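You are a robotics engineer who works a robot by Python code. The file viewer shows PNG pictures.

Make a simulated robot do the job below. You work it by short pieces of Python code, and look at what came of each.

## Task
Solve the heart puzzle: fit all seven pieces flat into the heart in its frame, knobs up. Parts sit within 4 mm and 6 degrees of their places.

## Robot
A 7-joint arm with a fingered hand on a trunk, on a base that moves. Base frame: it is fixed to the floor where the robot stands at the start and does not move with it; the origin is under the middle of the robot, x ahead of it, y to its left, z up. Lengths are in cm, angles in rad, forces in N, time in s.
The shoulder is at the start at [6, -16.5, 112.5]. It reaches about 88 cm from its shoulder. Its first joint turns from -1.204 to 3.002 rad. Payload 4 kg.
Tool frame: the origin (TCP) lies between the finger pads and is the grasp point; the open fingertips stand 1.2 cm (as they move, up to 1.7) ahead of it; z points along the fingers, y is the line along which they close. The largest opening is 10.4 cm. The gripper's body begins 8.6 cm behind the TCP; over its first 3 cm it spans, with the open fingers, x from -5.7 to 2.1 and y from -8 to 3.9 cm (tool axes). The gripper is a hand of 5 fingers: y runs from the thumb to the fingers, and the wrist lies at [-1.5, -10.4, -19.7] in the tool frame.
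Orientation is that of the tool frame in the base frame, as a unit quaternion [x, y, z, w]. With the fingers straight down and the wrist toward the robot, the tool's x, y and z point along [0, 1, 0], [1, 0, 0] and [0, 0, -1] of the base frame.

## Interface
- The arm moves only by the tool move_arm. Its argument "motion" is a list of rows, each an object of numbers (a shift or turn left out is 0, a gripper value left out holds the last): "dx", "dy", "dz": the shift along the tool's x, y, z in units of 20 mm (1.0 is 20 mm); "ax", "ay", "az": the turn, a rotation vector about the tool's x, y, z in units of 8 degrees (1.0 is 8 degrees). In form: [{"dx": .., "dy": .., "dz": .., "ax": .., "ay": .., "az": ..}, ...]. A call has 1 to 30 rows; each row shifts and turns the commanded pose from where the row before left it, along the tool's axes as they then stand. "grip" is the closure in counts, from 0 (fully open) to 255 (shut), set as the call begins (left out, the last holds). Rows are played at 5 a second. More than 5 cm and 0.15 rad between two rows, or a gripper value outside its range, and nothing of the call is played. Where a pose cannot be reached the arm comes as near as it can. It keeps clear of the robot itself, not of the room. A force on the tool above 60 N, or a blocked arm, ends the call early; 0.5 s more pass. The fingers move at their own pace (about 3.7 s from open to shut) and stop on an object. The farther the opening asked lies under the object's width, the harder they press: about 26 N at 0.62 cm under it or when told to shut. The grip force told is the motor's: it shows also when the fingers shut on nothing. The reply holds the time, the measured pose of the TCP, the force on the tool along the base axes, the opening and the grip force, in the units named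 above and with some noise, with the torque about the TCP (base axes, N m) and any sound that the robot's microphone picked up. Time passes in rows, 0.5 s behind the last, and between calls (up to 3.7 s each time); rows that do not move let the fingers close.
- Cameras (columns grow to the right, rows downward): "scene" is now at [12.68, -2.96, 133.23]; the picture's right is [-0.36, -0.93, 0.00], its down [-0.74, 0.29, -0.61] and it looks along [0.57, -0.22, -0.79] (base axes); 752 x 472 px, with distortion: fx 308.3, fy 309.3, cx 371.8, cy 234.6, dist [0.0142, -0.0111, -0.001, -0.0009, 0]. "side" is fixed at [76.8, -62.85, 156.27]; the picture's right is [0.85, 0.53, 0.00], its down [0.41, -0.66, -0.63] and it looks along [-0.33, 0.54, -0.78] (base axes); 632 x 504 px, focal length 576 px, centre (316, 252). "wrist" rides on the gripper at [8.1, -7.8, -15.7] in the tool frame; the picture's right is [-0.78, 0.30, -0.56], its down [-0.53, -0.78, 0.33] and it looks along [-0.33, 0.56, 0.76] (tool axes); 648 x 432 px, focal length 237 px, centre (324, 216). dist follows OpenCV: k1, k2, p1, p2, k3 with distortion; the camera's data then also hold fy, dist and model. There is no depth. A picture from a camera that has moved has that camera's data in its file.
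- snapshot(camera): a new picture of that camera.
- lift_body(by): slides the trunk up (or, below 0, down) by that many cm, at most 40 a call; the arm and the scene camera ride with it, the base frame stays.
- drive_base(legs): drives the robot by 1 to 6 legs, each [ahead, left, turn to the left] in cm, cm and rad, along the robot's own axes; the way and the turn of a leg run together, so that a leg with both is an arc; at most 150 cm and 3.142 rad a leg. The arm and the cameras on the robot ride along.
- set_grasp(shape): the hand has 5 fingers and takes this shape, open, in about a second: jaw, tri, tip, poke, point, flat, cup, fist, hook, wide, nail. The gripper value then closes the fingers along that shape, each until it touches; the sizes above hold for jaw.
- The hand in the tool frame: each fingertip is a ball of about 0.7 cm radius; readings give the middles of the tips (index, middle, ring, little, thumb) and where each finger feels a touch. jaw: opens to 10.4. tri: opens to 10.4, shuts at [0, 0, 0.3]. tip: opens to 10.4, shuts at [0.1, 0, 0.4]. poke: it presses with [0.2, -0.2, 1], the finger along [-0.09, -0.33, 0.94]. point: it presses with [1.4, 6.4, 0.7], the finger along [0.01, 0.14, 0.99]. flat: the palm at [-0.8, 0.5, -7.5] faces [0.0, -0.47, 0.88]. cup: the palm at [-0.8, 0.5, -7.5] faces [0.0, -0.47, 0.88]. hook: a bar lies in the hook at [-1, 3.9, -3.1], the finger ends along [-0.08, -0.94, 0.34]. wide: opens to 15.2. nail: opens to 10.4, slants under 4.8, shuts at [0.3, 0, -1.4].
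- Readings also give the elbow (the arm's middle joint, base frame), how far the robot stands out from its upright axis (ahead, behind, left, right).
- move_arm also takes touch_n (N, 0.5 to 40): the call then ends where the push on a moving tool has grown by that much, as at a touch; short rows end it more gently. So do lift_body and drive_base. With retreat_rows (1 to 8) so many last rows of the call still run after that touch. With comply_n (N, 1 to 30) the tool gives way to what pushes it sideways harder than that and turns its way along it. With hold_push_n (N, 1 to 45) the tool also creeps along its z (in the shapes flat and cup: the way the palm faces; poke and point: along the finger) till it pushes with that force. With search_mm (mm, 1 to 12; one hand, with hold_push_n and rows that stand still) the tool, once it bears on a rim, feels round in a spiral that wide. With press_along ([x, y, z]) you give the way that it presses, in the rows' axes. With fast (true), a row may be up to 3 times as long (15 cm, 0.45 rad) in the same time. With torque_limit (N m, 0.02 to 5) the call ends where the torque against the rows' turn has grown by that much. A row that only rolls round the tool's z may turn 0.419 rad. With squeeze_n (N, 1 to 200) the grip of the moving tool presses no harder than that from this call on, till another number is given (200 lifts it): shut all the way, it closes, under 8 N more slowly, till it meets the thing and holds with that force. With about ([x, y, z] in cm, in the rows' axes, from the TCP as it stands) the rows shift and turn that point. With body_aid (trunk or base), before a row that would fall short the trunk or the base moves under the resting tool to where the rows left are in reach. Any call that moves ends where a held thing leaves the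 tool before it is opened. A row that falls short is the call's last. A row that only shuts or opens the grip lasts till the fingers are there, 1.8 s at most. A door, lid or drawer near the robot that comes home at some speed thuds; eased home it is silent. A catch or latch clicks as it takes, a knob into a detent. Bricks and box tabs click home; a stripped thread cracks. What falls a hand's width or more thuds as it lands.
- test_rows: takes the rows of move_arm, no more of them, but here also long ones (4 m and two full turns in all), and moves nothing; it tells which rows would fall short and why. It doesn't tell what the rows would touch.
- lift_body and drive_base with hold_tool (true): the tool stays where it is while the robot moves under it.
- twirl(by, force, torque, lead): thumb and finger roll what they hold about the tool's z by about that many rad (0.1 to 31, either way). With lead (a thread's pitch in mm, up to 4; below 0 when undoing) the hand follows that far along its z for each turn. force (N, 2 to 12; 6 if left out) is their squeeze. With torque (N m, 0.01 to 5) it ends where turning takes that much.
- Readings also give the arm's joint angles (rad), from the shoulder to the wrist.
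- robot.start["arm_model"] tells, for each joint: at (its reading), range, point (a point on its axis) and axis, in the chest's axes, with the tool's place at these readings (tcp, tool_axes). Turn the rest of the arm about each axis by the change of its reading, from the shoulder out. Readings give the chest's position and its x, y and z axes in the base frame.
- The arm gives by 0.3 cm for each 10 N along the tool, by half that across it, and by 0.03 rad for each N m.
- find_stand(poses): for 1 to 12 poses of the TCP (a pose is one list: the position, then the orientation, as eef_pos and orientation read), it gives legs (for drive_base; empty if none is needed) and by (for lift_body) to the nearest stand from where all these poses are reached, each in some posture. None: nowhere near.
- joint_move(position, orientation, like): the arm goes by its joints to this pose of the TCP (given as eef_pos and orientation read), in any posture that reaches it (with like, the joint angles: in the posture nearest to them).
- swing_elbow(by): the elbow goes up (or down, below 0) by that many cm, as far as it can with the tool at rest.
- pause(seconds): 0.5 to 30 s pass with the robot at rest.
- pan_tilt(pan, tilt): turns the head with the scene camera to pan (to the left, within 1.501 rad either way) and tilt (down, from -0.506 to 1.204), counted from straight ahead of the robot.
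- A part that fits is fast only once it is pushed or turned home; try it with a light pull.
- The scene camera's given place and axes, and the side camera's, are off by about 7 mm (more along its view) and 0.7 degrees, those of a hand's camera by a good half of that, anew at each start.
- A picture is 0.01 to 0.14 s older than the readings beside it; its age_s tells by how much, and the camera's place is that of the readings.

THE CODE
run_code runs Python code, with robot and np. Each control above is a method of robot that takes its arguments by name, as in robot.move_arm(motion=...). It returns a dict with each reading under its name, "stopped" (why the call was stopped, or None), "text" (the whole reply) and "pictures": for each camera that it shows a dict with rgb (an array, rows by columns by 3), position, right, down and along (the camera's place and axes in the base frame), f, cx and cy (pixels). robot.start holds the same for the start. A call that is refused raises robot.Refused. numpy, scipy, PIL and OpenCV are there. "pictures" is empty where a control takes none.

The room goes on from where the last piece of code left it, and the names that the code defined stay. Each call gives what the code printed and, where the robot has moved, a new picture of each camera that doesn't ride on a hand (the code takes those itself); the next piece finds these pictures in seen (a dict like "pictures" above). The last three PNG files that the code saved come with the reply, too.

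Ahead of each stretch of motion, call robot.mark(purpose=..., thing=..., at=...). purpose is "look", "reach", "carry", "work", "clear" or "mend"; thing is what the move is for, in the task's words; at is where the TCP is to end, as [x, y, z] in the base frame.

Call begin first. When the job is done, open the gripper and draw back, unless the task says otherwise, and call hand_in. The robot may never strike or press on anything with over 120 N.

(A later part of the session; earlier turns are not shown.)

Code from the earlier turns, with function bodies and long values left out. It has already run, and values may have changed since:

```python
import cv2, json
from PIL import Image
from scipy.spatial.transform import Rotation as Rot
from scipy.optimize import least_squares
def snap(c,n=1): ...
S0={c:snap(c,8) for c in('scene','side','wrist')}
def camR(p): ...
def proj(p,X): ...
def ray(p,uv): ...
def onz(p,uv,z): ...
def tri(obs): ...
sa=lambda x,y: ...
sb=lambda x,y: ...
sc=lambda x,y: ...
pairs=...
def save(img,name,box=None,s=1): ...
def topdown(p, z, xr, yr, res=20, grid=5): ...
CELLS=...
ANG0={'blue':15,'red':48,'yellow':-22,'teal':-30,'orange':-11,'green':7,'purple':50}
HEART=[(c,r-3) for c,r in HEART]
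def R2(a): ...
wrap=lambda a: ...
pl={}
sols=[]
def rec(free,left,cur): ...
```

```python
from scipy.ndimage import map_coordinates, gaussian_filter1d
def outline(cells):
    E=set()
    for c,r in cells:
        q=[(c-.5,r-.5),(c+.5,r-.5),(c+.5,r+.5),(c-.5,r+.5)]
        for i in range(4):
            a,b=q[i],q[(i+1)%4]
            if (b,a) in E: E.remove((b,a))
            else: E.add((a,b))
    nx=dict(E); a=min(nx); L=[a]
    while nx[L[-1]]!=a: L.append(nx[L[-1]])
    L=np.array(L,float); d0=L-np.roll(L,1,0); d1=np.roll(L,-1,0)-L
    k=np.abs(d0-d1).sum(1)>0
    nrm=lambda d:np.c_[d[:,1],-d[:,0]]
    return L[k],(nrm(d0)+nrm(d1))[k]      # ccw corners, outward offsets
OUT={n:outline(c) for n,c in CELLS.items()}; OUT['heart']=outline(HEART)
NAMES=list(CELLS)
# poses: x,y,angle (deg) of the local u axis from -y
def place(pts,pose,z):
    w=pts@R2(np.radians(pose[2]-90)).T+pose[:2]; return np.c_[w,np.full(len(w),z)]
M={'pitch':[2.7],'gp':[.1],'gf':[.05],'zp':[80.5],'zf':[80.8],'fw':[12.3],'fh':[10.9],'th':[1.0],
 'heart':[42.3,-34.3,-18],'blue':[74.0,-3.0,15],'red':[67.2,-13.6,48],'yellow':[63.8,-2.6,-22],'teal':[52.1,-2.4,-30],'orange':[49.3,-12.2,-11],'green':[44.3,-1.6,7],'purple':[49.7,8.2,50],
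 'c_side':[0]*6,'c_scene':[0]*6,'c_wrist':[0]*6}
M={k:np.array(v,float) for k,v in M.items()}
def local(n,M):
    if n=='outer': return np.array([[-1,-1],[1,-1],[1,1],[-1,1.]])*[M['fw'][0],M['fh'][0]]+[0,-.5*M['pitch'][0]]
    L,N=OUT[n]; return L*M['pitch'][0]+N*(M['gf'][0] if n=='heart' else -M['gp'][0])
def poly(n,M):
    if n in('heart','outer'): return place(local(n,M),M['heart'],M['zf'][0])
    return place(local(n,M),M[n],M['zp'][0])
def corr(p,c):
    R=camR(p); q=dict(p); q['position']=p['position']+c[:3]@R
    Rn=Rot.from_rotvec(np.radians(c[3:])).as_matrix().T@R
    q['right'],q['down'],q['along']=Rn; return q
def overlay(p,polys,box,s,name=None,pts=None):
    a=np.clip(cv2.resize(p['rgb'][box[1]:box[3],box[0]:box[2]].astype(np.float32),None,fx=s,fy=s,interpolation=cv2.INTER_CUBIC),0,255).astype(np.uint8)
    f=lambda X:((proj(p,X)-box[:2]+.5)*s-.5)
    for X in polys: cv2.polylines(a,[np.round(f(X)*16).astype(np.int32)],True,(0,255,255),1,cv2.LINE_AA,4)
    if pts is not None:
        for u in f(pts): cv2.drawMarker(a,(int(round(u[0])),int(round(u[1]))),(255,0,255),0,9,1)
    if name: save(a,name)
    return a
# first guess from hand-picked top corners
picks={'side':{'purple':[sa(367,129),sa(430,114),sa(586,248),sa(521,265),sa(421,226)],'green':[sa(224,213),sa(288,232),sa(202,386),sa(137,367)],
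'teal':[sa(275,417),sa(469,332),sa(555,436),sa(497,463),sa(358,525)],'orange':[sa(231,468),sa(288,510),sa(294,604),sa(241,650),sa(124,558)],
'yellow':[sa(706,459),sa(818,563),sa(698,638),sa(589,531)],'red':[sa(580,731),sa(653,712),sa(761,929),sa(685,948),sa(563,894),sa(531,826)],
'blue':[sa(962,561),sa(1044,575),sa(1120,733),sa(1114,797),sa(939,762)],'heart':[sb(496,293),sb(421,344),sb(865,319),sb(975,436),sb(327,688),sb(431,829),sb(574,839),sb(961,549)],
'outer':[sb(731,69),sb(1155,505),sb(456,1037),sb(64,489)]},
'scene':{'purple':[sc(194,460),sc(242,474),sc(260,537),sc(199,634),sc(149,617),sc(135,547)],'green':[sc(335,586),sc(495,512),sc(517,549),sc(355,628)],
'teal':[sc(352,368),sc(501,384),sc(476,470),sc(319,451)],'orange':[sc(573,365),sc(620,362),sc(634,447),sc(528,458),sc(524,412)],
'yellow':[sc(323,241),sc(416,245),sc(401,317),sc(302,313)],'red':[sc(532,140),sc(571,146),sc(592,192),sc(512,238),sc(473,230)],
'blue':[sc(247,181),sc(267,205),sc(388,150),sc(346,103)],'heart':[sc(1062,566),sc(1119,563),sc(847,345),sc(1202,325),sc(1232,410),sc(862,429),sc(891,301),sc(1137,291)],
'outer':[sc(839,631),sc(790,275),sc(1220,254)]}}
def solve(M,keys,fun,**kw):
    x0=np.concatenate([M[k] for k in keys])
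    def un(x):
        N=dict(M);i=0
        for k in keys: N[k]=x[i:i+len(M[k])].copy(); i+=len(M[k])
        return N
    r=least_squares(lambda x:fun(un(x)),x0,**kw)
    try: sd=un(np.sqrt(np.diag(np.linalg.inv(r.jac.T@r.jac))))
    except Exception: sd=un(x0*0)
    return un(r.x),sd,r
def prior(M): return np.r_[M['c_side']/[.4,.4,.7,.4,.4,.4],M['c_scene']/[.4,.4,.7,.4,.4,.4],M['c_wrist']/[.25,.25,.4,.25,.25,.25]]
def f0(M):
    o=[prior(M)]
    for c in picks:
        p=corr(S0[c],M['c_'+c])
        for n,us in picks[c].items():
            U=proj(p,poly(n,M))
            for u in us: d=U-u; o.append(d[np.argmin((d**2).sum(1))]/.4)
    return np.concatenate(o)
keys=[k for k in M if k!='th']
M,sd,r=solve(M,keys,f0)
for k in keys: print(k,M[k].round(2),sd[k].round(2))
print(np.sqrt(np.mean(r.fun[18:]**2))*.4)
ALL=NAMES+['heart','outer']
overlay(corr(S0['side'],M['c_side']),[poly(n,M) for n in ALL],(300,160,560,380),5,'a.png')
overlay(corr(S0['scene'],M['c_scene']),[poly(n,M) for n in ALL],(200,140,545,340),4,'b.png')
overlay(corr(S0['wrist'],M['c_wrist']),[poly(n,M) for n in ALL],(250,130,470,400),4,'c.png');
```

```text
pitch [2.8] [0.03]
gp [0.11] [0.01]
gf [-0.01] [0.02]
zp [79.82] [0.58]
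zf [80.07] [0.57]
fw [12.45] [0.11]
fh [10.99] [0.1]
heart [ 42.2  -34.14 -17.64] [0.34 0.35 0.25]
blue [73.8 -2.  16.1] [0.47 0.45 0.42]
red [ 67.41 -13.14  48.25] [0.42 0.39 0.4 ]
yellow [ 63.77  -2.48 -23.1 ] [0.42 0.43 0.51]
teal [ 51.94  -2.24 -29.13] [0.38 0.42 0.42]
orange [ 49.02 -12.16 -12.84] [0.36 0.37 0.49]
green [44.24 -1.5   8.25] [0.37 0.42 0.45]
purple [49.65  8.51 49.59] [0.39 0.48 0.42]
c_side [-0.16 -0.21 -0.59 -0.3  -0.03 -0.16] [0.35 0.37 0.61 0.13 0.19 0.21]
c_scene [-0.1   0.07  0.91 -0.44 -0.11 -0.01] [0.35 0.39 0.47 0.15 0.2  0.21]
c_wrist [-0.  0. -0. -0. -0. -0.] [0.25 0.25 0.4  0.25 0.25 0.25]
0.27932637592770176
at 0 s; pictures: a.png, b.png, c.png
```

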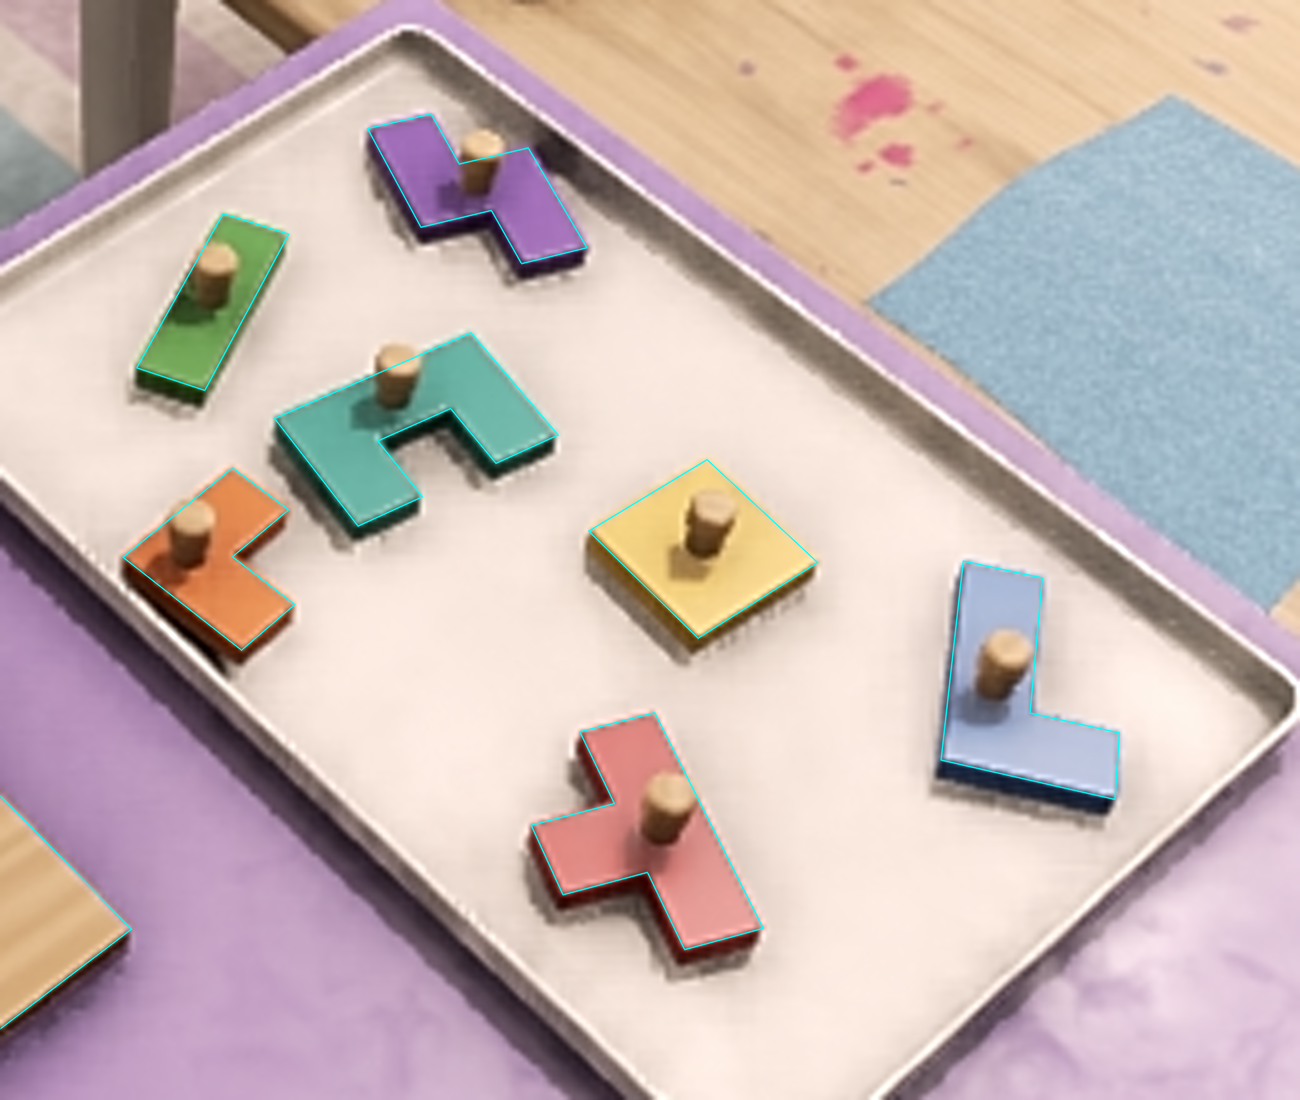

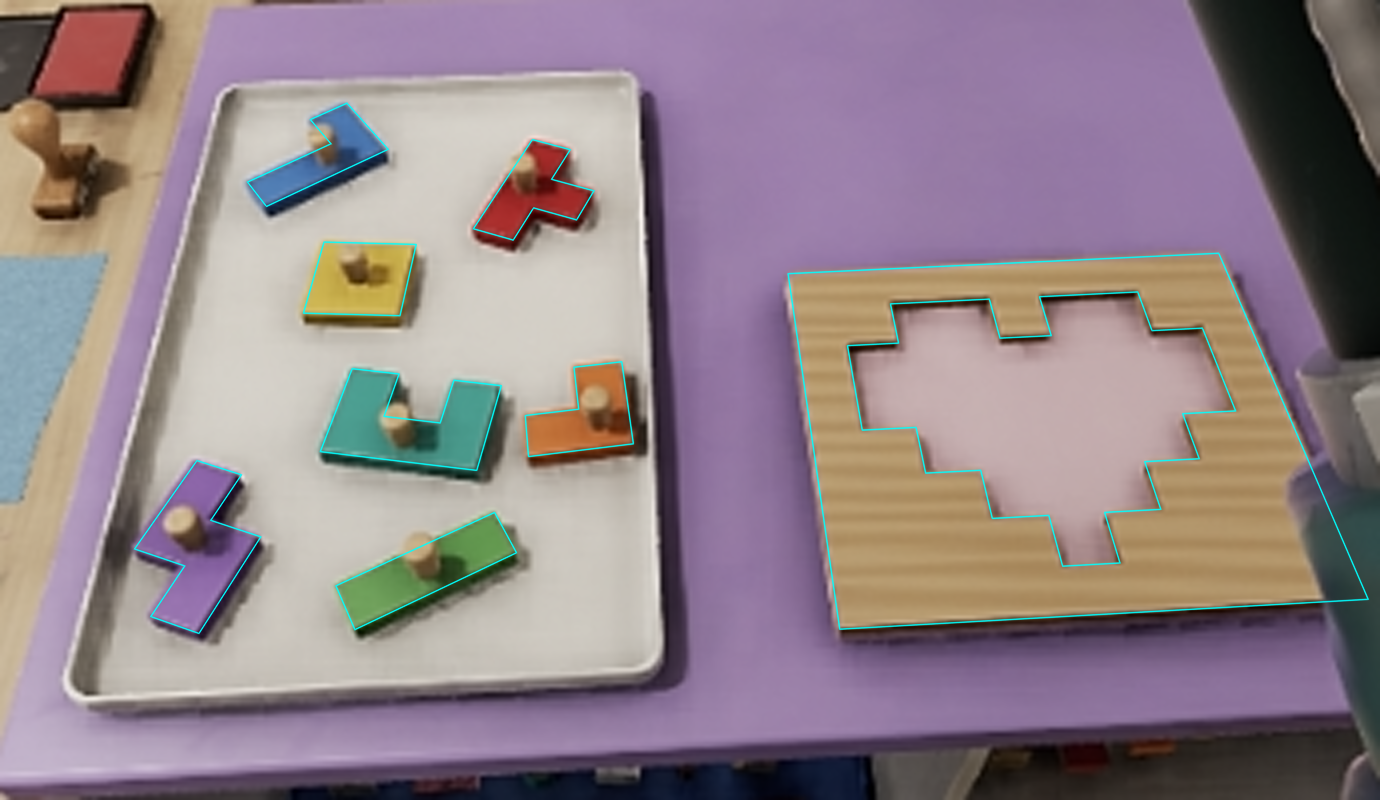

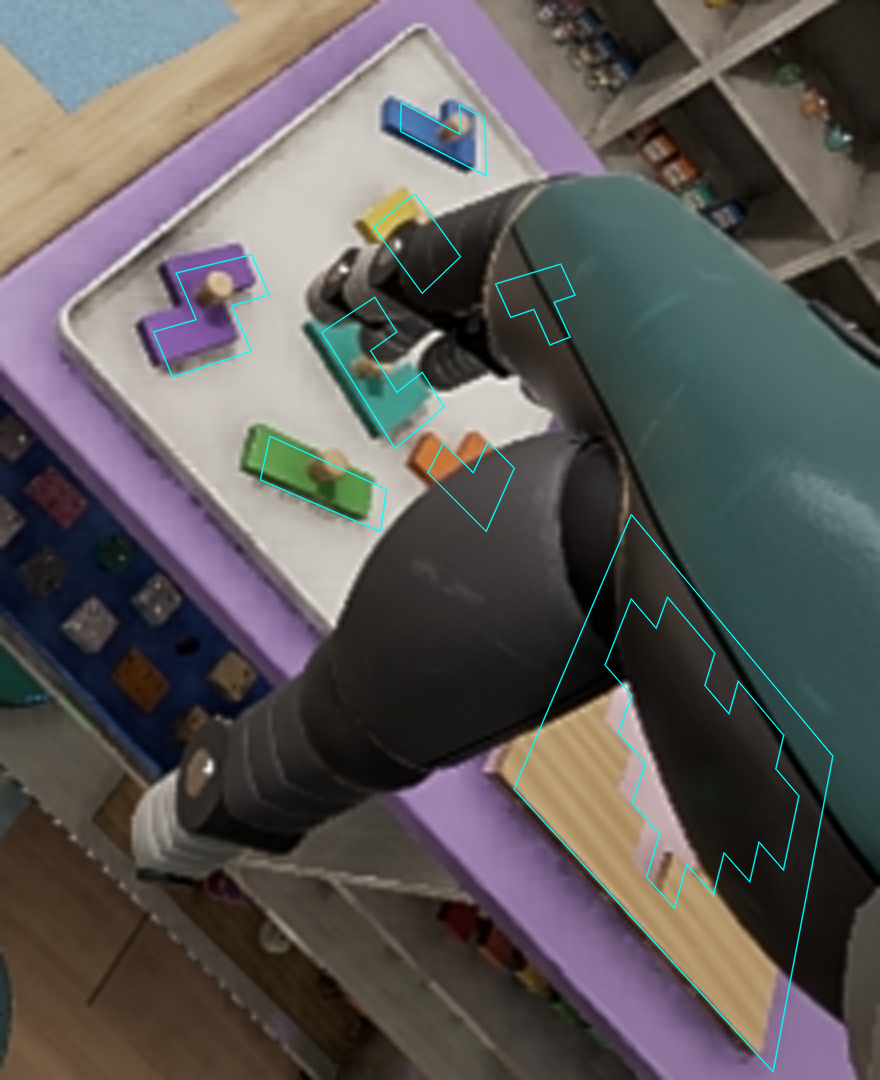

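```python
HUE={'blue':(205,228),'red':(345,372),'yellow':(40,60),'teal':(155,185),'orange':(12,32),'green':(85,130),'purple':(262,295),'heart':(25,48),'outer':(25,48)}
def hsv(c):
    return cv2.cvtColor(np.clip(np.array(c,np.float32).reshape(-1,1,3)/255,0,1),cv2.COLOR_RGB2HSV).reshape(-1,3)
def iscol(c,n):
    h,s,v=hsv(c)[0]; lo,hi=HUE[n]
    return (lo<=h<=hi or lo<=h+360<=hi) and s>.2 and v>.18
def samp(img,uv):
    sh=uv.shape[:-1]; u=uv.reshape(1,-1,2).astype(np.float32)
    return cv2.remap(img,u[...,0],u[...,1],cv2.INTER_CUBIC).reshape(*sh,-1)
def knobmask(p,knobs,r=.75,h=2.4,pad=1):
    m=np.zeros(p['rgb'].shape[:2],np.uint8); t=np.linspace(0,2*np.pi,24)
    for k in knobs:
        X=np.r_[np.c_[r*np.cos(t),r*np.sin(t),0*t],np.c_[r*np.cos(t),r*np.sin(t),0*t+h]]+k
        if ((X-p['position'])@p['along']).min()<2: continue
        cv2.fillConvexPoly(m,cv2.convexHull(np.round(proj(p,X)).astype(np.int32)),1)
    return cv2.dilate(m,np.ones((2*pad+1,2*pad+1),np.uint8))
def measure(p,X,n,mask=None,rng=1.5,seg=5,minG=7):
    img=p['rgb'].astype(np.float32); H,W=img.shape[:2]; out=[]
    if ((X-p['position'])@p['along']).min()<2: return out
    U=proj(p,X)
    for i in range(len(X)):
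        j=(i+1)%len(X); a,b=U[i],U[j]; L=np.linalg.norm(b-a)
        if L<6: continue
        t=(b-a)/L; nn=np.array([-t[1],t[0]])
        e=X[j]-X[i]; o=np.array([e[1],-e[0],0])/np.linalg.norm(e[:2])*(-1 if n=='heart' else 1)
        mid=(X[i]+X[j])/2
        sg=np.sign((proj(p,mid+.1*o)[0]-proj(p,mid)[0])@nn)   # sg*nn points out of the material
        facing=(p['position']-mid)@o>0
        k=max(1,int((L-4)/(seg*(3 if n=='outer' else 1)))); B=np.linspace(2,L-2,k+1)
        for s0,s1 in zip(B[:-1],B[1:]):
            ss=np.linspace(s0,s1,max(3,int(s1-s0)*2)); ds=np.arange(-rng-2.5,rng+2.51,.125)
            uv=a+ss[:,None,None]*t+ds[None,:,None]*nn*sg
            if uv.min()<1 or uv[...,0].max()>W-2 or uv[...,1].max()>H-2: continue
            if mask is not None:
                q=np.round(uv[:,np.abs(ds)<=1.5]).astype(int)
                if mask[q[...,1],q[...,0]].any(): continue
            pr=samp(img,uv).mean(0); g=np.linalg.norm(gaussian_filter1d(pr,3,axis=0,order=1),axis=1)*8
            pk=[m for m in range(1,len(ds)-1) if abs(ds[m])<=rng and g[m]>=g[m-1] and g[m]>g[m+1] and g[m]>minG and iscol(pr[m-16],n)]
            if not pk: continue
            m=max(pk,key=lambda m:g[m]*np.exp(-.5*(ds[m]/rng)**2))
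            d=ds[m]+.125*.5*(g[m-1]-g[m+1])/(g[m-1]-2*g[m]+g[m+1])
            out.append((i,*(a+(s0+s1)/2*t+d*nn*sg),sg,facing,g[m]))
    return np.array(out)
def eres(p,X,E):
    U=proj(p,X); i=E[:,0].astype(int); a=U[i]; b=U[(i+1)%len(U)]; t=b-a; t/=np.linalg.norm(t,axis=1)[:,None]
    return ((E[:,1:3]-a)*np.c_[-t[:,1],t[:,0]]).sum(1)*E[:,3]
rob=lambda r:np.sign(r)*np.sqrt(4*np.log1p(r*r/4))
ps,pc=corr(S0['side'],M['c_side']),corr(S0['scene'],M['c_scene'])
for n in NAMES:
    X,e=tri([(ps,pairs[n][0]),(pc,pairs[n][1])])
    print(n,X.round(2),'local',(R2(np.radians(M[n][2]-90)).T@(X[:2]-M[n][:2])).round(2),'h',(X[2]-M['zp']).round(2),e)
print('knob dia',np.linalg.norm(np.diff(onz(ps,[sa(687,507),sa(736,510)],82),axis=0)))
# thickness from bottom corners
for n,top,bot in(('yellow',sa(698,638),sa(695,653)),('blue',sa(1114,797),sa(1108,815)),('green',sa(204,389),sa(202,406))):
    T=onz(ps,top,M['zp'][0])[0]; hs=np.arange(0,2,.02); print(n,hs[np.argmin([np.linalg.norm(proj(ps,T-[0,0,h])[0]-bot) for h in hs])])
for n,top,bot in(('pocket',sb(865,319),sb(865,332)),):
    T=onz(ps,top,M['zf'][0])[0]; hs=np.arange(0,2,.02); print(n,hs[np.argmin([np.linalg.norm(proj(ps,T-[0,0,h])[0]-bot) for h in hs])])
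def Rtool(yaw):
    a=np.radians(yaw); return np.array([[-np.sin(a),np.cos(a),0],[np.cos(a),np.sin(a),0],[0,0,-1]]).T
SOL=sols[0]
def target(n,M):
    return np.r_[place(np.array([SOL[n][2]])*M['pitch'][0],M['heart'],0)[0,:2],M['heart'][2]+90*SOL[n][1]]
for n in NAMES:
    T=target(n,M); turn=wrap(T[2]-M[n][2]); s=''
    for yp in(-40,-20,0,20,40,60):
        r=robot.find_stand(poses=[list(map(float,np.r_[M[n][:2],81.5,Rot.from_matrix(Rtool(yp-turn)).as_quat()])),list(map(float,np.r_[T[:2],81.5,Rot.from_matrix(Rtool(yp)).as_quat()]))])
        s+=' | %d %s %s'%(yp,r.get('legs'),r.get('by'))
    print(n,T.round(1),round(turn),s)
print(r['text'])
save(S0['side']['rgb'],'a.png',(400,240,540,360),9)
save(S0['side']['rgb'],'b.png',(160,290,330,420),8)
```

```text
blue [74.07 -2.7  81.84] local [0.74 0.06] h [2.01] [array([ 0.2, -0.2]), array([0.2, 0.1])]
red [ 67.19 -13.31  81.89] local [-0.05 -0.28] h [2.06] [array([-0.1,  0.1]), array([-0.1, -0. ])]
yellow [63.68 -2.37 81.76] local [-0.07 -0.12] h [1.94] [array([-0.2,  0.1]), array([-0.1, -0.1])]
teal [51.93 -2.21 81.89] local [-0.03 -0.03] h [2.06] [array([ 0.4, -0.2]), array([0.4, 0.2])]
orange [ 49.34 -11.89  81.95] local [-0.33  0.25] h [2.13] [array([ 0.3, -0.1]), array([0.2, 0.1])]
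green [44.17 -1.53 81.93] local [ 0.02 -0.07] h [2.1] [array([-0.,  0.]), array([-0., -0.])]
purple [49.66  8.61 81.88] local [-0.06  0.08] h [2.05] [array([ 0.1, -0. ]), array([0.1, 0. ])]
knob dia 1.6031062183208658
yellow 0.84
blue 0.98
green 0.9400000000000001
pocket 0.74
blue [ 40.4 -30.6 -17.6] -34  | -40 [[7.5, 7.5, 0.0]] 0.0 | -20 [[7.5, 7.5, 0.0]] 0.0 | 0 [[7.5, 7.5, 0.0]] 0.0 | 20 [[7.5, 0.0, 0.0], [0.0, 0.0, 0.262]] 0.0 | 40 [[7.5, 0.0, 0.0], [0.0, 0.0, 0.524]] 0.0 | 60 [[7.5, 0.0, 0.0], [0.0, 0.0, 0.524]] -10.0
red [ 36.9 -32.4 -17.6] -66  | -40 [] -10.0 | -20 [[0.0, 0.0, 0.262]] 0.0 | 0 [[7.5, 0.0, 0.0]] 0.0 | 20 [[7.5, 0.0, 0.0], [0.0, 0.0, 0.262]] 0.0 | 40 [[7.5, 0.0, 0.0], [0.0, 0.0, 0.524]] 0.0 | 60 [[7.5, -7.5, 0.0], [0.0, 0.0, 0.524]] -10.0
yellow [ 39.6 -37.7 -17.6] 5  | -40 [[7.5, 0.0, 0.0]] 0.0 | -20 [] 0.0 | 0 [] 0.0 | 20 [] 0.0 | 40 [] 0.0 | 60 [] -10.0
teal [ 44.9 -35.  -17.6] 11  | -40 [] 0.0 | -20 [] 0.0 | 0 [] 0.0 | 20 [] 0.0 | 40 [] 0.0 | 60 [] 0.0
orange [ 46.6 -29.7 -17.6] -5  | -40 [] 0.0 | -20 [] 0.0 | 0 [] 0.0 | 20 [] 0.0 | 40 [] 0.0 | 60 [] 0.0
green [ 43.9 -28.8 -17.6] -26  | -40 [] 0.0 | -20 [] 0.0 | 0 [] 0.0 | 20 [] 0.0 | 40 [] 0.0 | 60 [] 0.0
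purple [ 42.7 -41.7  72.4] 23  | -40 [] 0.0 | -20 [] 0.0 | 0 [] 0.0 | 20 [] 0.0 | 40 [] 0.0 | 60 [] 0.0
legs: []
by: 0.0
at 0 s; pictures: scene, side, a.png, b.png
```

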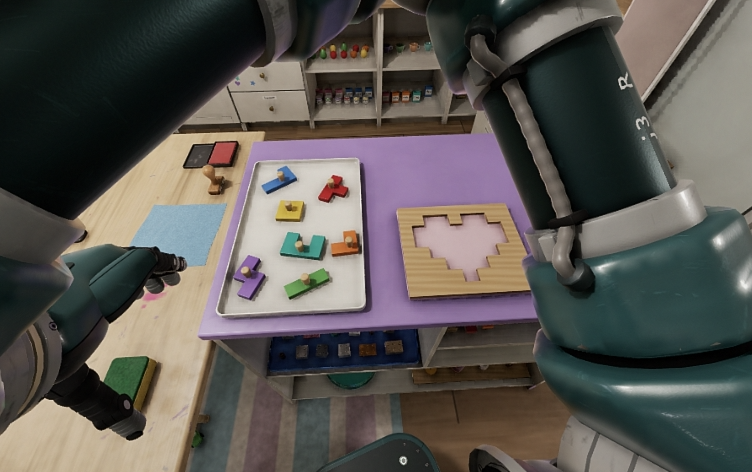

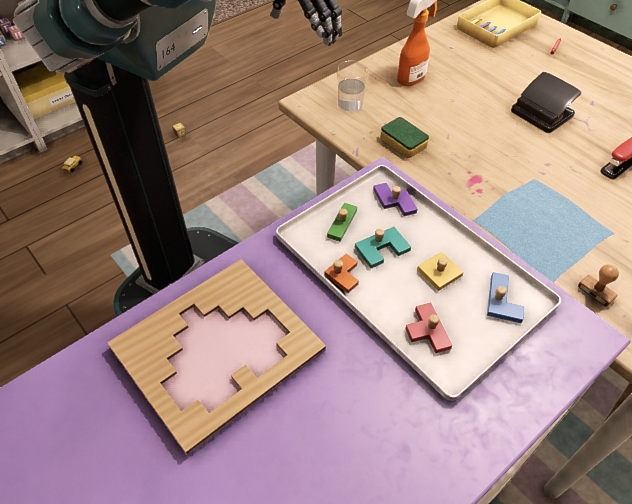

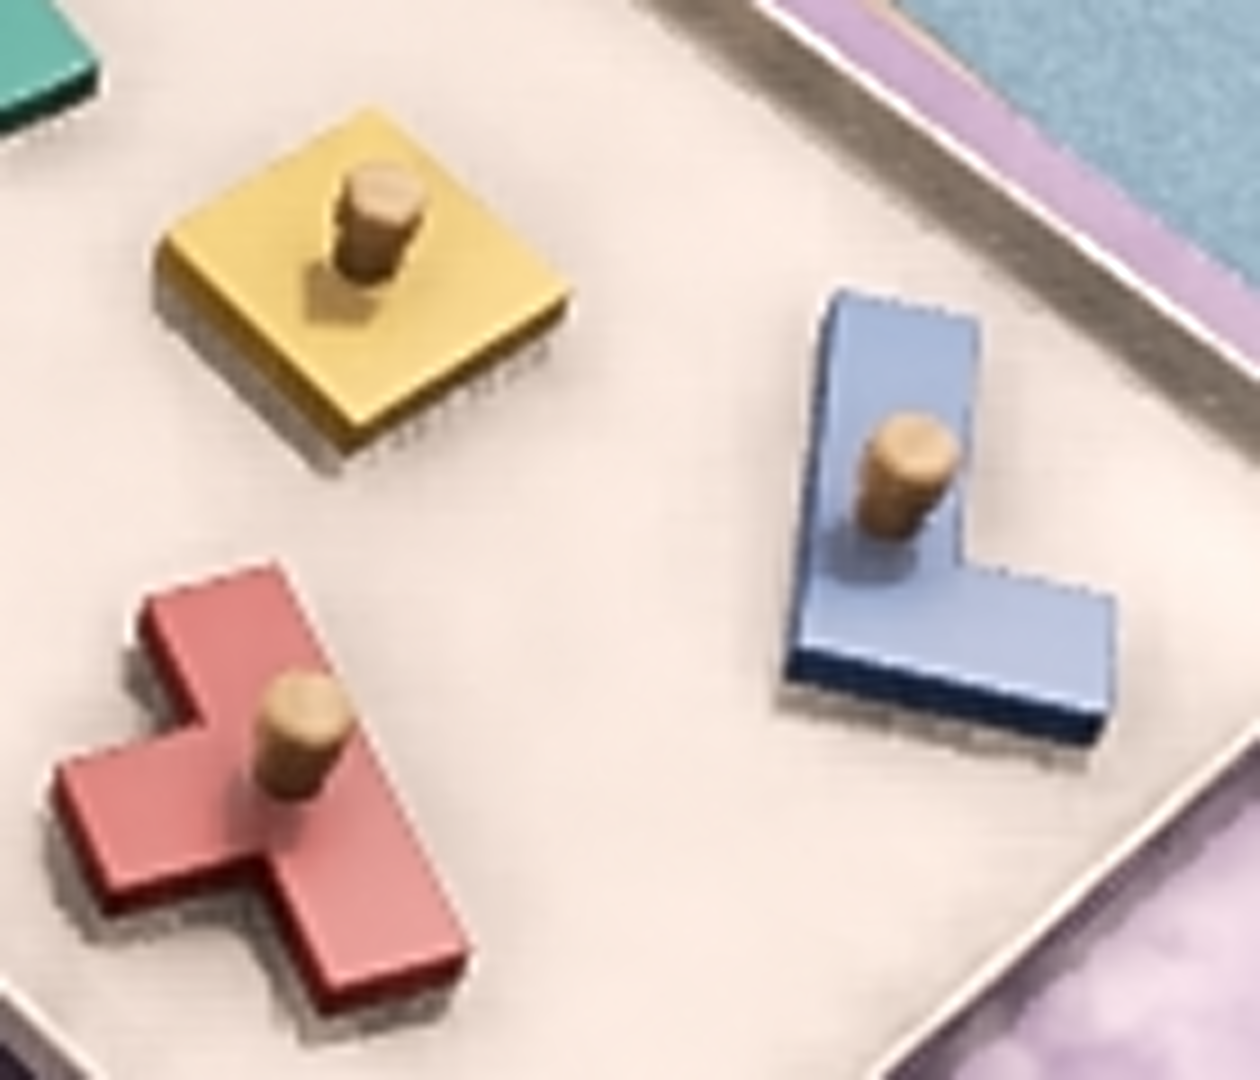

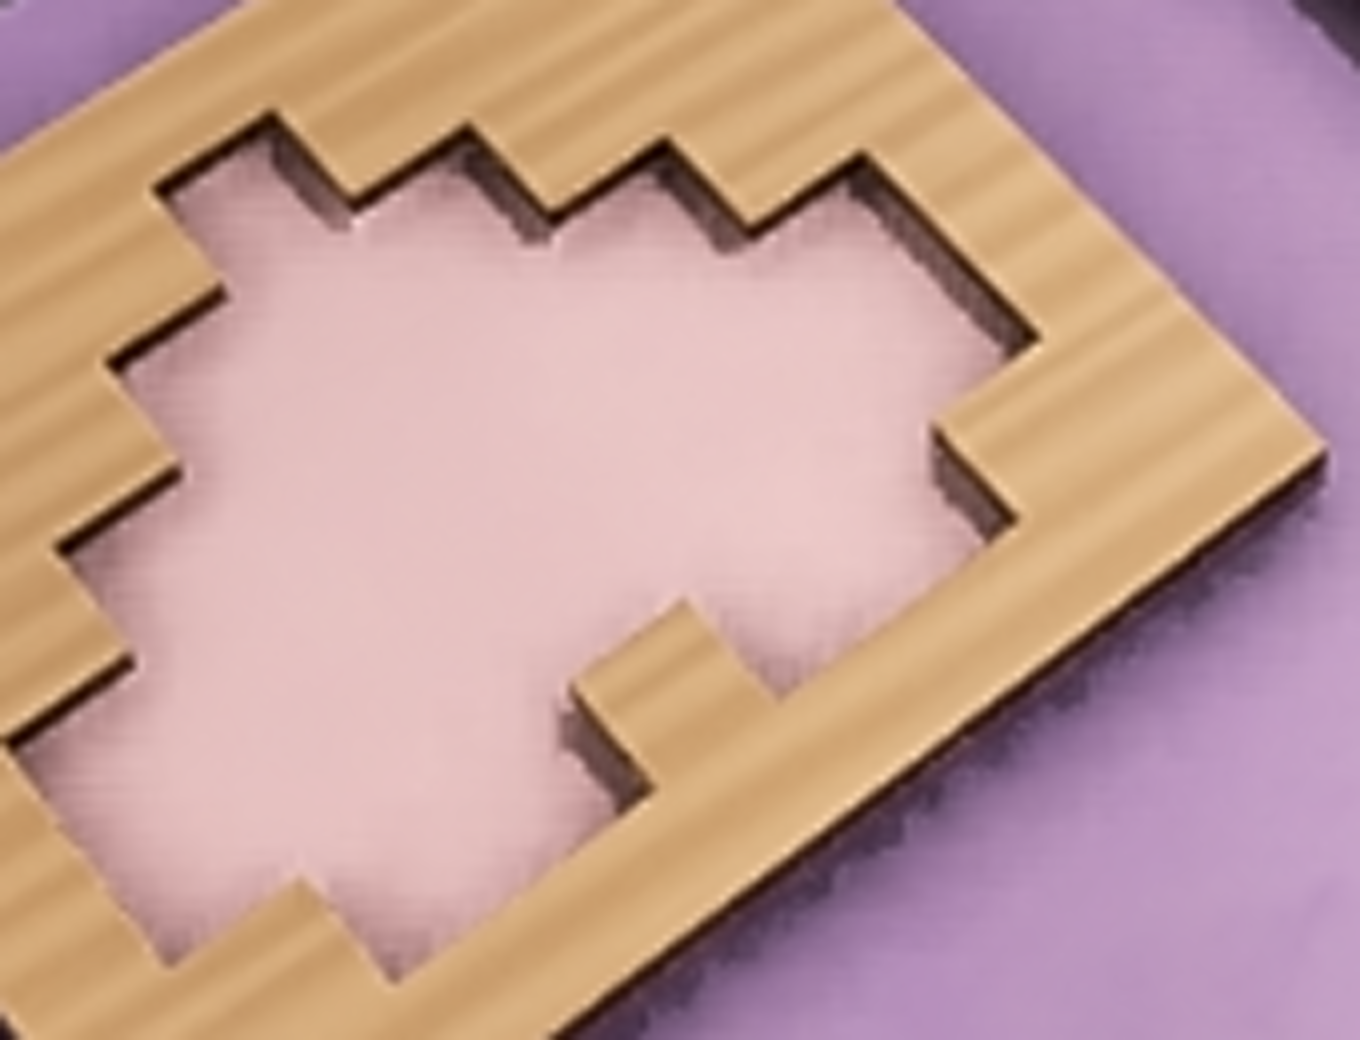

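```python
AM=robot.start['arm_model']; q0=np.array(AM['at']); PT=np.array(AM['point']); AX=np.array(AM['axis']); RG=np.array(AM['range'])
def fk(q):
    R=np.eye(3);t=np.zeros(3);pts=[]
    for i in range(7):
        pts.append(R@PT[i]+t)
        Ri=Rot.from_rotvec(AX[i]/np.linalg.norm(AX[i])*(q[i]-q0[i])).as_matrix()
        t=t+R@(PT[i]-Ri@PT[i]); R=R@Ri
    return R@np.array(AM['tcp'])+t,R@np.array(AM['tool_axes']).T,np.array(pts)
for e in(.035,.2,.4,.6,.8,1.0,1.2):
    q=q0.copy();q[3]=e;pp=fk(q)[2];print(e,np.linalg.norm(pp[5]-pp[1]).round(1))
def rows_from(p0,R0,poses):
    rows=[]
    for p,R in poses:
        d=R0.T@(np.array(p)-p0)/2; a=Rot.from_matrix(R0.T@R).as_rotvec()/np.radians(8)
        rows.append(dict(zip(('dx','dy','dz','ax','ay','az'),map(float,np.r_[d,a])))); p0=np.array(p,float);R0=R
    return rows
last=robot.start
def pose(r=None):
    r=r or last; return np.array(r['eef_pos']),Rot.from_quat(r['orientation']).as_matrix()
for n,yaws in(('blue',(0,15,30,45)),('red',(20,35,50,65)),('yellow',(0,20,40))):
    for y in yaws:
        r=robot.test_rows(motion=rows_from(*pose(),[(np.r_[M[n][:2],86],Rtool(y)),(np.r_[M[n][:2],81.5],Rtool(y))]))
        print(n,y,r['text'])
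print(onz(pc,[[199,334],[535,318],[253,142]],78.7))
print('wood table',onz(ps,[[279,101],[350,162]],76), 'floor',onz(pc,[[292,399],[530,385],[404,433]],0))
```

```text
0.035 66.1
0.2 66.1
0.4 65.5
0.6 64.2
0.8 62.3
1.0 59.8
1.2 56.7
blue 0 every row is in reach
fingertips at the last pose, as now bent (base frame): [[79.6, -1.3, 81.3], [79.7, -3.0, 81.2], [79.7, -4.7, 81.6], [79.5, -6.2, 83.5], [67.9, -1.9, 81.4]]
blue 15 every row is in reach
fingertips at the last pose, as now bent (base frame): [[79.2, 0.2, 81.3], [79.8, -1.4, 81.2], [80.2, -3.1, 81.6], [80.4, -4.6, 83.5], [68.1, -3.4, 81.4]]
blue 30 every row is in reach
fingertips at the last pose, as now bent (base frame): [[78.5, 1.5, 81.3], [79.4, 0.1, 81.2], [80.3, -1.4, 81.6], [80.9, -2.8, 83.5], [68.7, -4.9, 81.4]]
blue 45 every row is in reach
fingertips at the last pose, as now bent (base frame): [[77.4, 2.6, 81.3], [78.7, 1.5, 81.2], [79.9, 0.3, 81.6], [80.8, -0.9, 83.5], [69.6, -6.1, 81.4]]
red 20 every row is in reach
fingertips at the last pose, as now bent (base frame): [[72.6, -10.5, 81.3], [73.3, -12.0, 81.2], [73.9, -13.6, 81.6], [74.2, -15.1, 83.5], [61.9, -15.1, 81.4]]
red 35 every row is in reach
fingertips at the last pose, as now bent (base frame): [[71.8, -9.2, 81.3], [72.9, -10.5, 81.2], [73.8, -11.9, 81.6], [74.5, -13.3, 83.5], [62.6, -16.4, 81.4]]
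red 50 every row is in reach
fingertips at the last pose, as now bent (base frame): [[70.7, -8.2, 81.3], [72.0, -9.2, 81.2], [73.3, -10.3, 81.6], [74.4, -11.4, 83.5], [63.6, -17.6, 81.4]]
red 65 every row is in reach
fingertips at the last pose, as now bent (base frame): [[69.3, -7.5, 81.3], [70.9, -8.2, 81.2], [72.4, -8.9, 81.6], [73.7, -9.7, 83.5], [64.9, -18.4, 81.4]]
yellow 0 every row is in reach
fingertips at the last pose, as now bent (base frame): [[69.5, -1.8, 81.3], [69.6, -3.5, 81.2], [69.6, -5.2, 81.6], [69.4, -6.7, 83.5], [57.8, -2.4, 81.4]]
yellow 20 every row is in reach
fingertips at the last pose, as now bent (base frame): [[69.0, 0.2, 81.3], [69.7, -1.4, 81.2], [70.2, -3.0, 81.6], [70.6, -4.5, 83.5], [58.2, -4.4, 81.4]]
yellow 40 every row is in reach
fingertips at the last pose, as now bent (base frame): [[67.8, 1.8, 81.3], [69.0, 0.6, 81.2], [70.1, -0.7, 81.6], [70.9, -2.0, 83.5], [59.2, -6.2, 81.4]]
[[ 41.64405376  18.49143493  78.7       ]
 [ 22.75048167 -38.34735763  78.7       ]
 [ 93.33220916   1.828448    78.7       ]]
wood table [[12.03589732 25.38170699 76.        ]
 [35.95001699 16.17119014 76.        ]] floor [[ 44.01547836  17.99750198   0.        ]
 [ 15.1216741  -70.25502619   0.        ]
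 [ 18.5196405  -17.45284582   0.        ]]
at 0 s; pictures: scene, side
```

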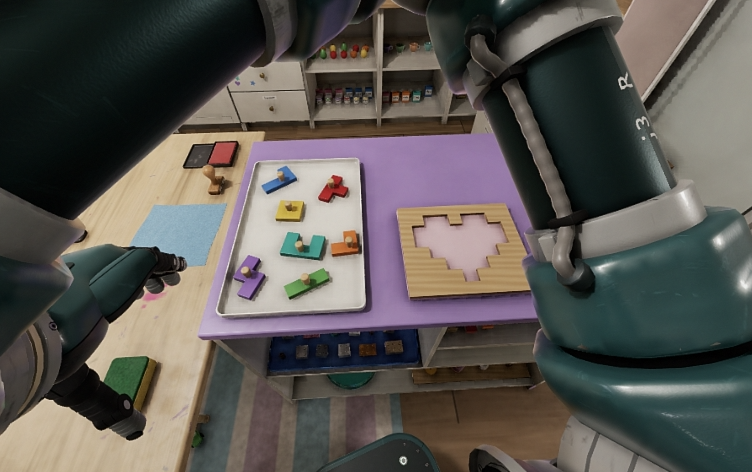

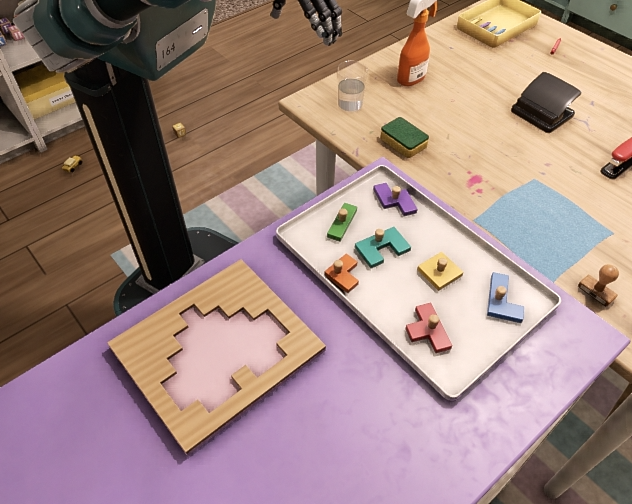

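```python
KN={'blue':(.72,.05),'red':(0,-.28),'yellow':(0,0),'teal':(0,0),'orange':(-.29,.29),'green':(0,0),'purple':(0,0)}
def knob(n,M,h=0): return place(np.array([KN[n]]),M[n],M['zp'][0]+h)[0]
sw=lambda x,y:np.array([250+(x+.5)/4-.5,130+(y+.5)/4-.5])
kobs=[('purple',sw(219,286)),('green',sw(333,465)),('blue',sw(458,125))]
def f1(N):
    p=corr(S0['wrist'],N['c_wrist'])
    return np.concatenate([f0(N)]+[(proj(p,knob(n,N,2.0))[0]-u)/.5 for n,u in kobs]+[(proj(p,poly('outer',N)[1])[0]-sw(759,1055))/.5])
M,sd,r=solve(M,keys,f1)
VIEWS=[dict(cam='side',p=S0['side'],objs=ALL),dict(cam='scene',p=S0['scene'],objs=ALL),dict(cam='wrist',p=S0['wrist'],objs=['purple','green','blue','teal','outer'])]
for c in('side','scene','wrist'): M['b_'+c]=np.zeros(2)
def vcam(v,M):
    p=corr(v['p'],M['c_'+v['cam']])
    return corr(p,M[v['key']]) if 'key' in v else p
def vmeasure(v,M,rng=1.5):
    p=vcam(v,M); m=knobmask(p,[knob(n,M) for n in v['objs'] if n in NAMES],pad=0)
    if 'mask' in v: m=m|v['mask']
    v['E']={n:E for n in v['objs'] for E in [measure(p,poly(n,M),n,m,rng)] if len(E)}
def vres(v,M):
    p=vcam(v,M); return {n:eres(p,poly(n,M),E)-M['b_'+v['cam']][E[:,4].astype(int)] for n,E in v['E'].items()}
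EXTRA=[]
def fall(M):
    o=[prior(M)]+[M['b_'+c]/.1 for c in('side','scene','wrist')]
    for v in VIEWS:
        o+=[rob(x/.3) for x in vres(v,M).values()]
        if 'key' in v: o.append(M[v['key']]/[.06,.06,.06,.12,.12,.12])
    o+=[f(M) for f in EXTRA]
    return np.concatenate(o)
VIEWS[2]['key']='v2'; M['v2']=np.zeros(6)
def bundle(it=2,views=None,show=True):
    global M
    ks=[k for k in M if k!='th']
    for i in range(it):
        for v in (views or VIEWS): vmeasure(v,M)
        M,sd,r=solve(M,ks,fall,max_nfev=12)
    if show:
        for k in ks: print(k,M[k].round(2),sd[k].round(2))
        for v in VIEWS: print(v['cam'],{n:(len(x),round(float(np.median(np.abs(x))),2)) for n,x in vres(v,M).items()})
bundle()
def drawE(a,Es,box,s):
    for E in Es:
        for e in E: cv2.circle(a,tuple(np.round(((e[1:3]-box[:2]+.5)*s-.5)).astype(int)),2,(255,0,255),-1)
    return a
def showv(v,box,s,name):
    a=overlay(vcam(v,M),[poly(n,M) for n in v['objs']],box,s,pts=np.array([knob(n,M,2.05) for n in NAMES])); save(drawE(a,v.get('E',{}).values(),box,s),name)
showv(VIEWS[0],(95,160,560,465),3,'a.png'); showv(VIEWS[2],(250,130,470,400),4,'b.png')
```

```text
pitch [2.81] [0.02]
gp [0.08] [0.01]
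gf [0.06] [0.01]
zp [79.16] [0.37]
zf [79.4] [0.37]
fw [12.6] [0.08]
fh [11.05] [0.07]
heart [ 42.56 -33.84 -17.78] [0.25 0.3  0.18]
blue [74.36 -1.38 15.46] [0.35 0.26 0.46]
red [ 67.99 -12.64  48.13] [0.32 0.26 0.37]
yellow [ 64.33  -1.82 -23.28] [0.3  0.25 0.61]
teal [ 52.43  -1.65 -29.44] [0.26 0.23 0.36]
orange [ 49.49 -11.68 -12.6 ] [0.25 0.24 0.56]
green [44.71 -0.94  7.7 ] [0.24 0.23 0.41]
purple [50.24  9.23 49.42] [0.26 0.24 0.39]
c_side [-0.02 -0.02 -0.64 -0.36  0.25 -0.23] [0.3  0.33 0.54 0.1  0.13 0.15]
c_scene [-0.54  0.19  1.2  -0.54 -0.19  0.13] [0.23 0.24 0.31 0.11 0.14 0.14]
c_wrist [ 0.13  0.14 -0.25 -0.01 -0.12  0.07] [0.23 0.21 0.3  0.15 0.18 0.16]
b_side [-0.03  0.07] [0.09 0.09]
b_scene [-0.02  0.05] [0.07 0.07]
b_wrist [-0.02  0.01] [0.08 0.09]
v2 [ 0.01  0.01 -0.01 -0.   -0.03  0.02] [0.06 0.06 0.06 0.11 0.11 0.11]
side {'blue': (9, 0.06), 'red': (19, 0.08), 'yellow': (16, 0.06), 'teal': (21, 0.04), 'orange': (14, 0.09), 'green': (12, 0.52), 'purple': (11, 0.09), 'heart': (67, 0.07), 'outer': (36, 0.05)}
scene {'blue': (8, 0.24), 'red': (9, 0.11), 'yellow': (9, 0.06), 'teal': (16, 0.11), 'orange': (10, 0.09), 'green': (14, 0.11), 'purple': (13, 0.05), 'heart': (37, 0.1), 'outer': (22, 0.1)}
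wrist {'purple': (10, 0.13), 'green': (8, 0.12), 'blue': (5, 0.06), 'teal': (7, 0.08), 'outer': (10, 0.05)}
at 0 s; pictures: a.png, b.png
```

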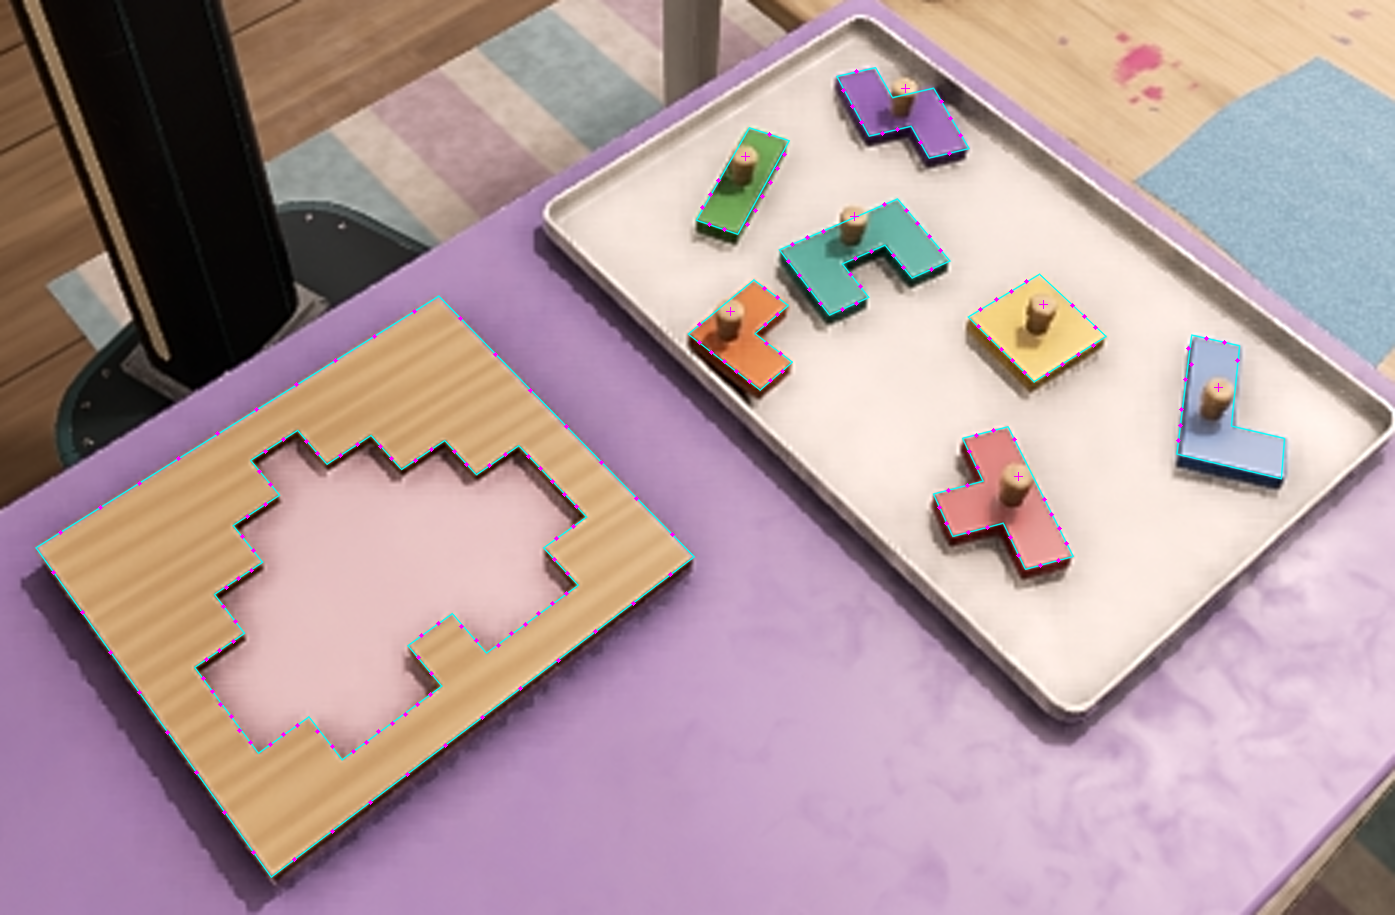

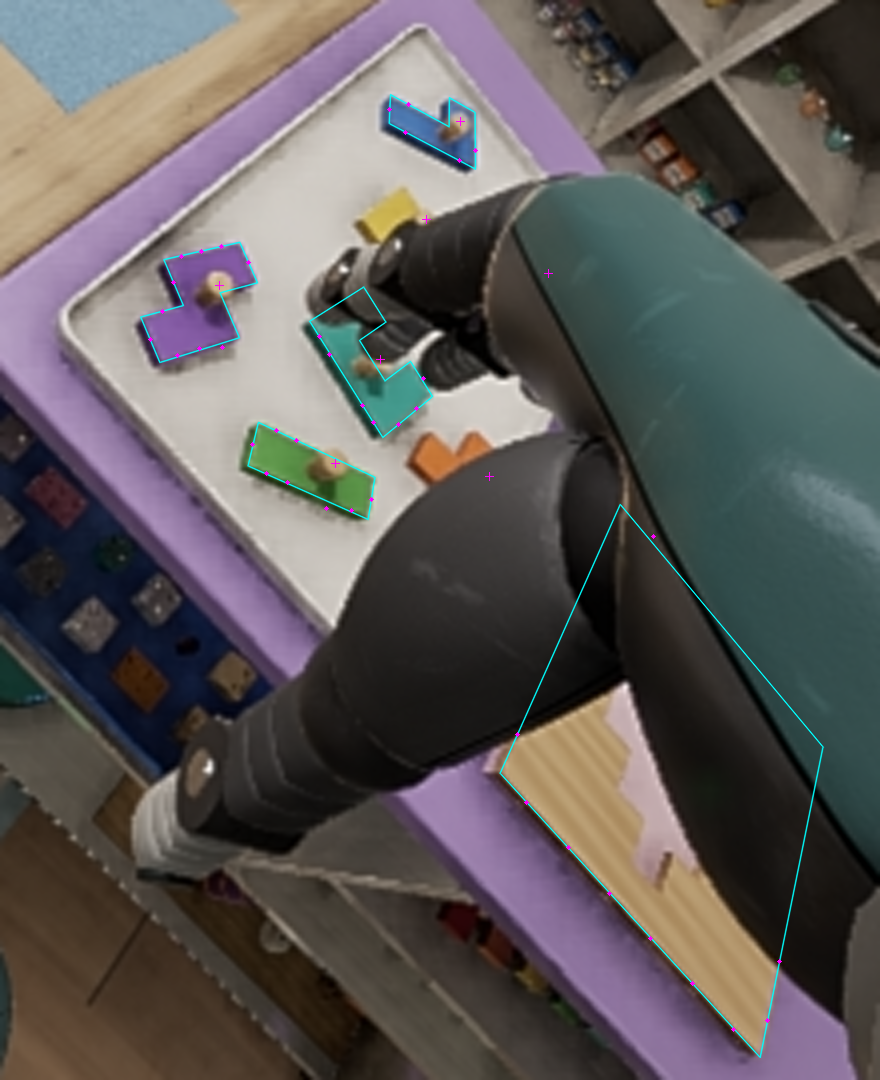

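```python
LOG=[]
def brief(r):
    print({k:r[k] for k in r if k not in('text','pictures','stands out','chest axes','head pan, tilt','trunk travel left (down, up)')},'yaw %.2f'%yawof(pose(r)[1]),'tilt',np.degrees(pose(r)[1][:2,2]).round(2))
def yawof(R): return np.degrees(np.arctan2(R[1,1],R[0,1]))
def mv(rows,quiet=False,**kw):
    global last
    last=robot.move_arm(motion=rows,**kw); LOG.append({k:v for k,v in last.items() if k!='pictures'})
    if not quiet: brief(last)
    return last
from math import comb
def path(ctrl,R1,n=None,start=None,step=3.2,rot=(0,1)):
    p0,R0=start or pose(); C=np.array([p0]+list(ctrl),float); d=len(C)-1
    t=np.linspace(0,1,400)[:,None]; B=sum(comb(d,i)*t**i*(1-t)**(d-i)*C[i] for i in range(d+1))
    s=np.r_[0,np.cumsum(np.linalg.norm(np.diff(B,axis=0),axis=1)+1e-9)]; rv=Rot.from_matrix(R0.T@R1).as_rotvec()
    n=n or int(min(30,max(3,np.ceil(s[-1]*1.57/step),np.ceil(np.linalg.norm(rv)*1.57/.12/(rot[1]-rot[0])))))
    f=(1-np.cos(np.pi*np.arange(1,n+1)/n))/2
    return rows_from(p0,R0,[([np.interp(a*s[-1],s,B[:,j]) for j in range(3)],R0@Rot.from_rotvec(rv*np.clip((a-rot[0])/(rot[1]-rot[0]),0,1)).as_matrix()) for a in f])
fl=lambda a:[round(float(x),2) for x in a]
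goal=knob('green',M,7.0)
robot.mark(purpose='reach',thing='green puzzle piece',at=fl(knob('green',M,1.7)))
last=robot.set_grasp(shape='tri'); brief(last)
print(goal)
mv(path([goal+[0,0,9],goal],Rtool(30)),grip=170)
def look(n=4): return {c:snap(c,n) for c in('scene','side','wrist')}
def tips(r=None):
    p,R=pose(r); return np.array((r or last)['fingertips'])@R.T+p
S1=look(); R1=last
overlay(corr(S1['wrist'],M['c_wrist']),[poly(n,M) for n in ALL],(0,0,648,432),2,'a.png',tips());
```

```text
{'stopped': None, 'time_s': 0.9, 'eef_pos': [28.43, 13.03, 105.8], 'orientation': [0.708, 0.707, 0.001, -0.001], 'ft_force': [-0.1, -0.4, 1.0], 'wrist_torque': [0.01, 0.01, 0.01], 'gripper_width': 10.21, 'grasp_force': 0.1, 'shape': 'tri', 'fingertips': [[0.87, 5.78, 0.31], [-0.95, 5.92, 0.38], [-2.53, -0.68, -5.25], [-3.7, -0.76, -5.48], [0.04, -5.86, 0.21]], 'joint angles': [2.128, 0.017, -1.403, 2.213, 1.599, -1.756, 2.192], 'elbow': [34.66, -15.2, 130.83], 'robot x, y, heading': [0.06, 0.22, 0.002], 'chest position': [0.18, -0.09, 112.48]} yaw -0.08 tilt [0.   0.16]
[44.7122476  -0.9404488  86.16105621]
{'stopped': None, 'time_s': 5.0, 'eef_pos': [44.57, -0.93, 86.33], 'orientation': [0.502, 0.865, -0.002, 0.0], 'ft_force': [1.1, -0.4, 0.7], 'wrist_torque': [-0.04, 0.01, 0.0], 'gripper_width': 3.55, 'grasp_force': 0.0, 'shape': 'tri', 'fingertips': [[0.83, 2.32, 0.45], [-0.86, 2.42, 0.46], [-2.43, -0.68, -5.52], [-3.61, -0.79, -6.15], [-0.05, -2.46, 0.23]], 'joint angles': [1.67, 0.733, -1.904, 2.25, 0.826, -1.035, 1.25], 'elbow': [32.46, -38.09, 114.24], "joints allow a turn about the tool's z of": [1.92, -3.84], 'robot x, y, heading': [0.06, 0.22, 0.002], 'chest position': [0.12, -0.32, 112.47]} yaw 29.74 tilt [-0.12 -0.2 ]
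at 5 s; pictures: scene, side, a.png
```

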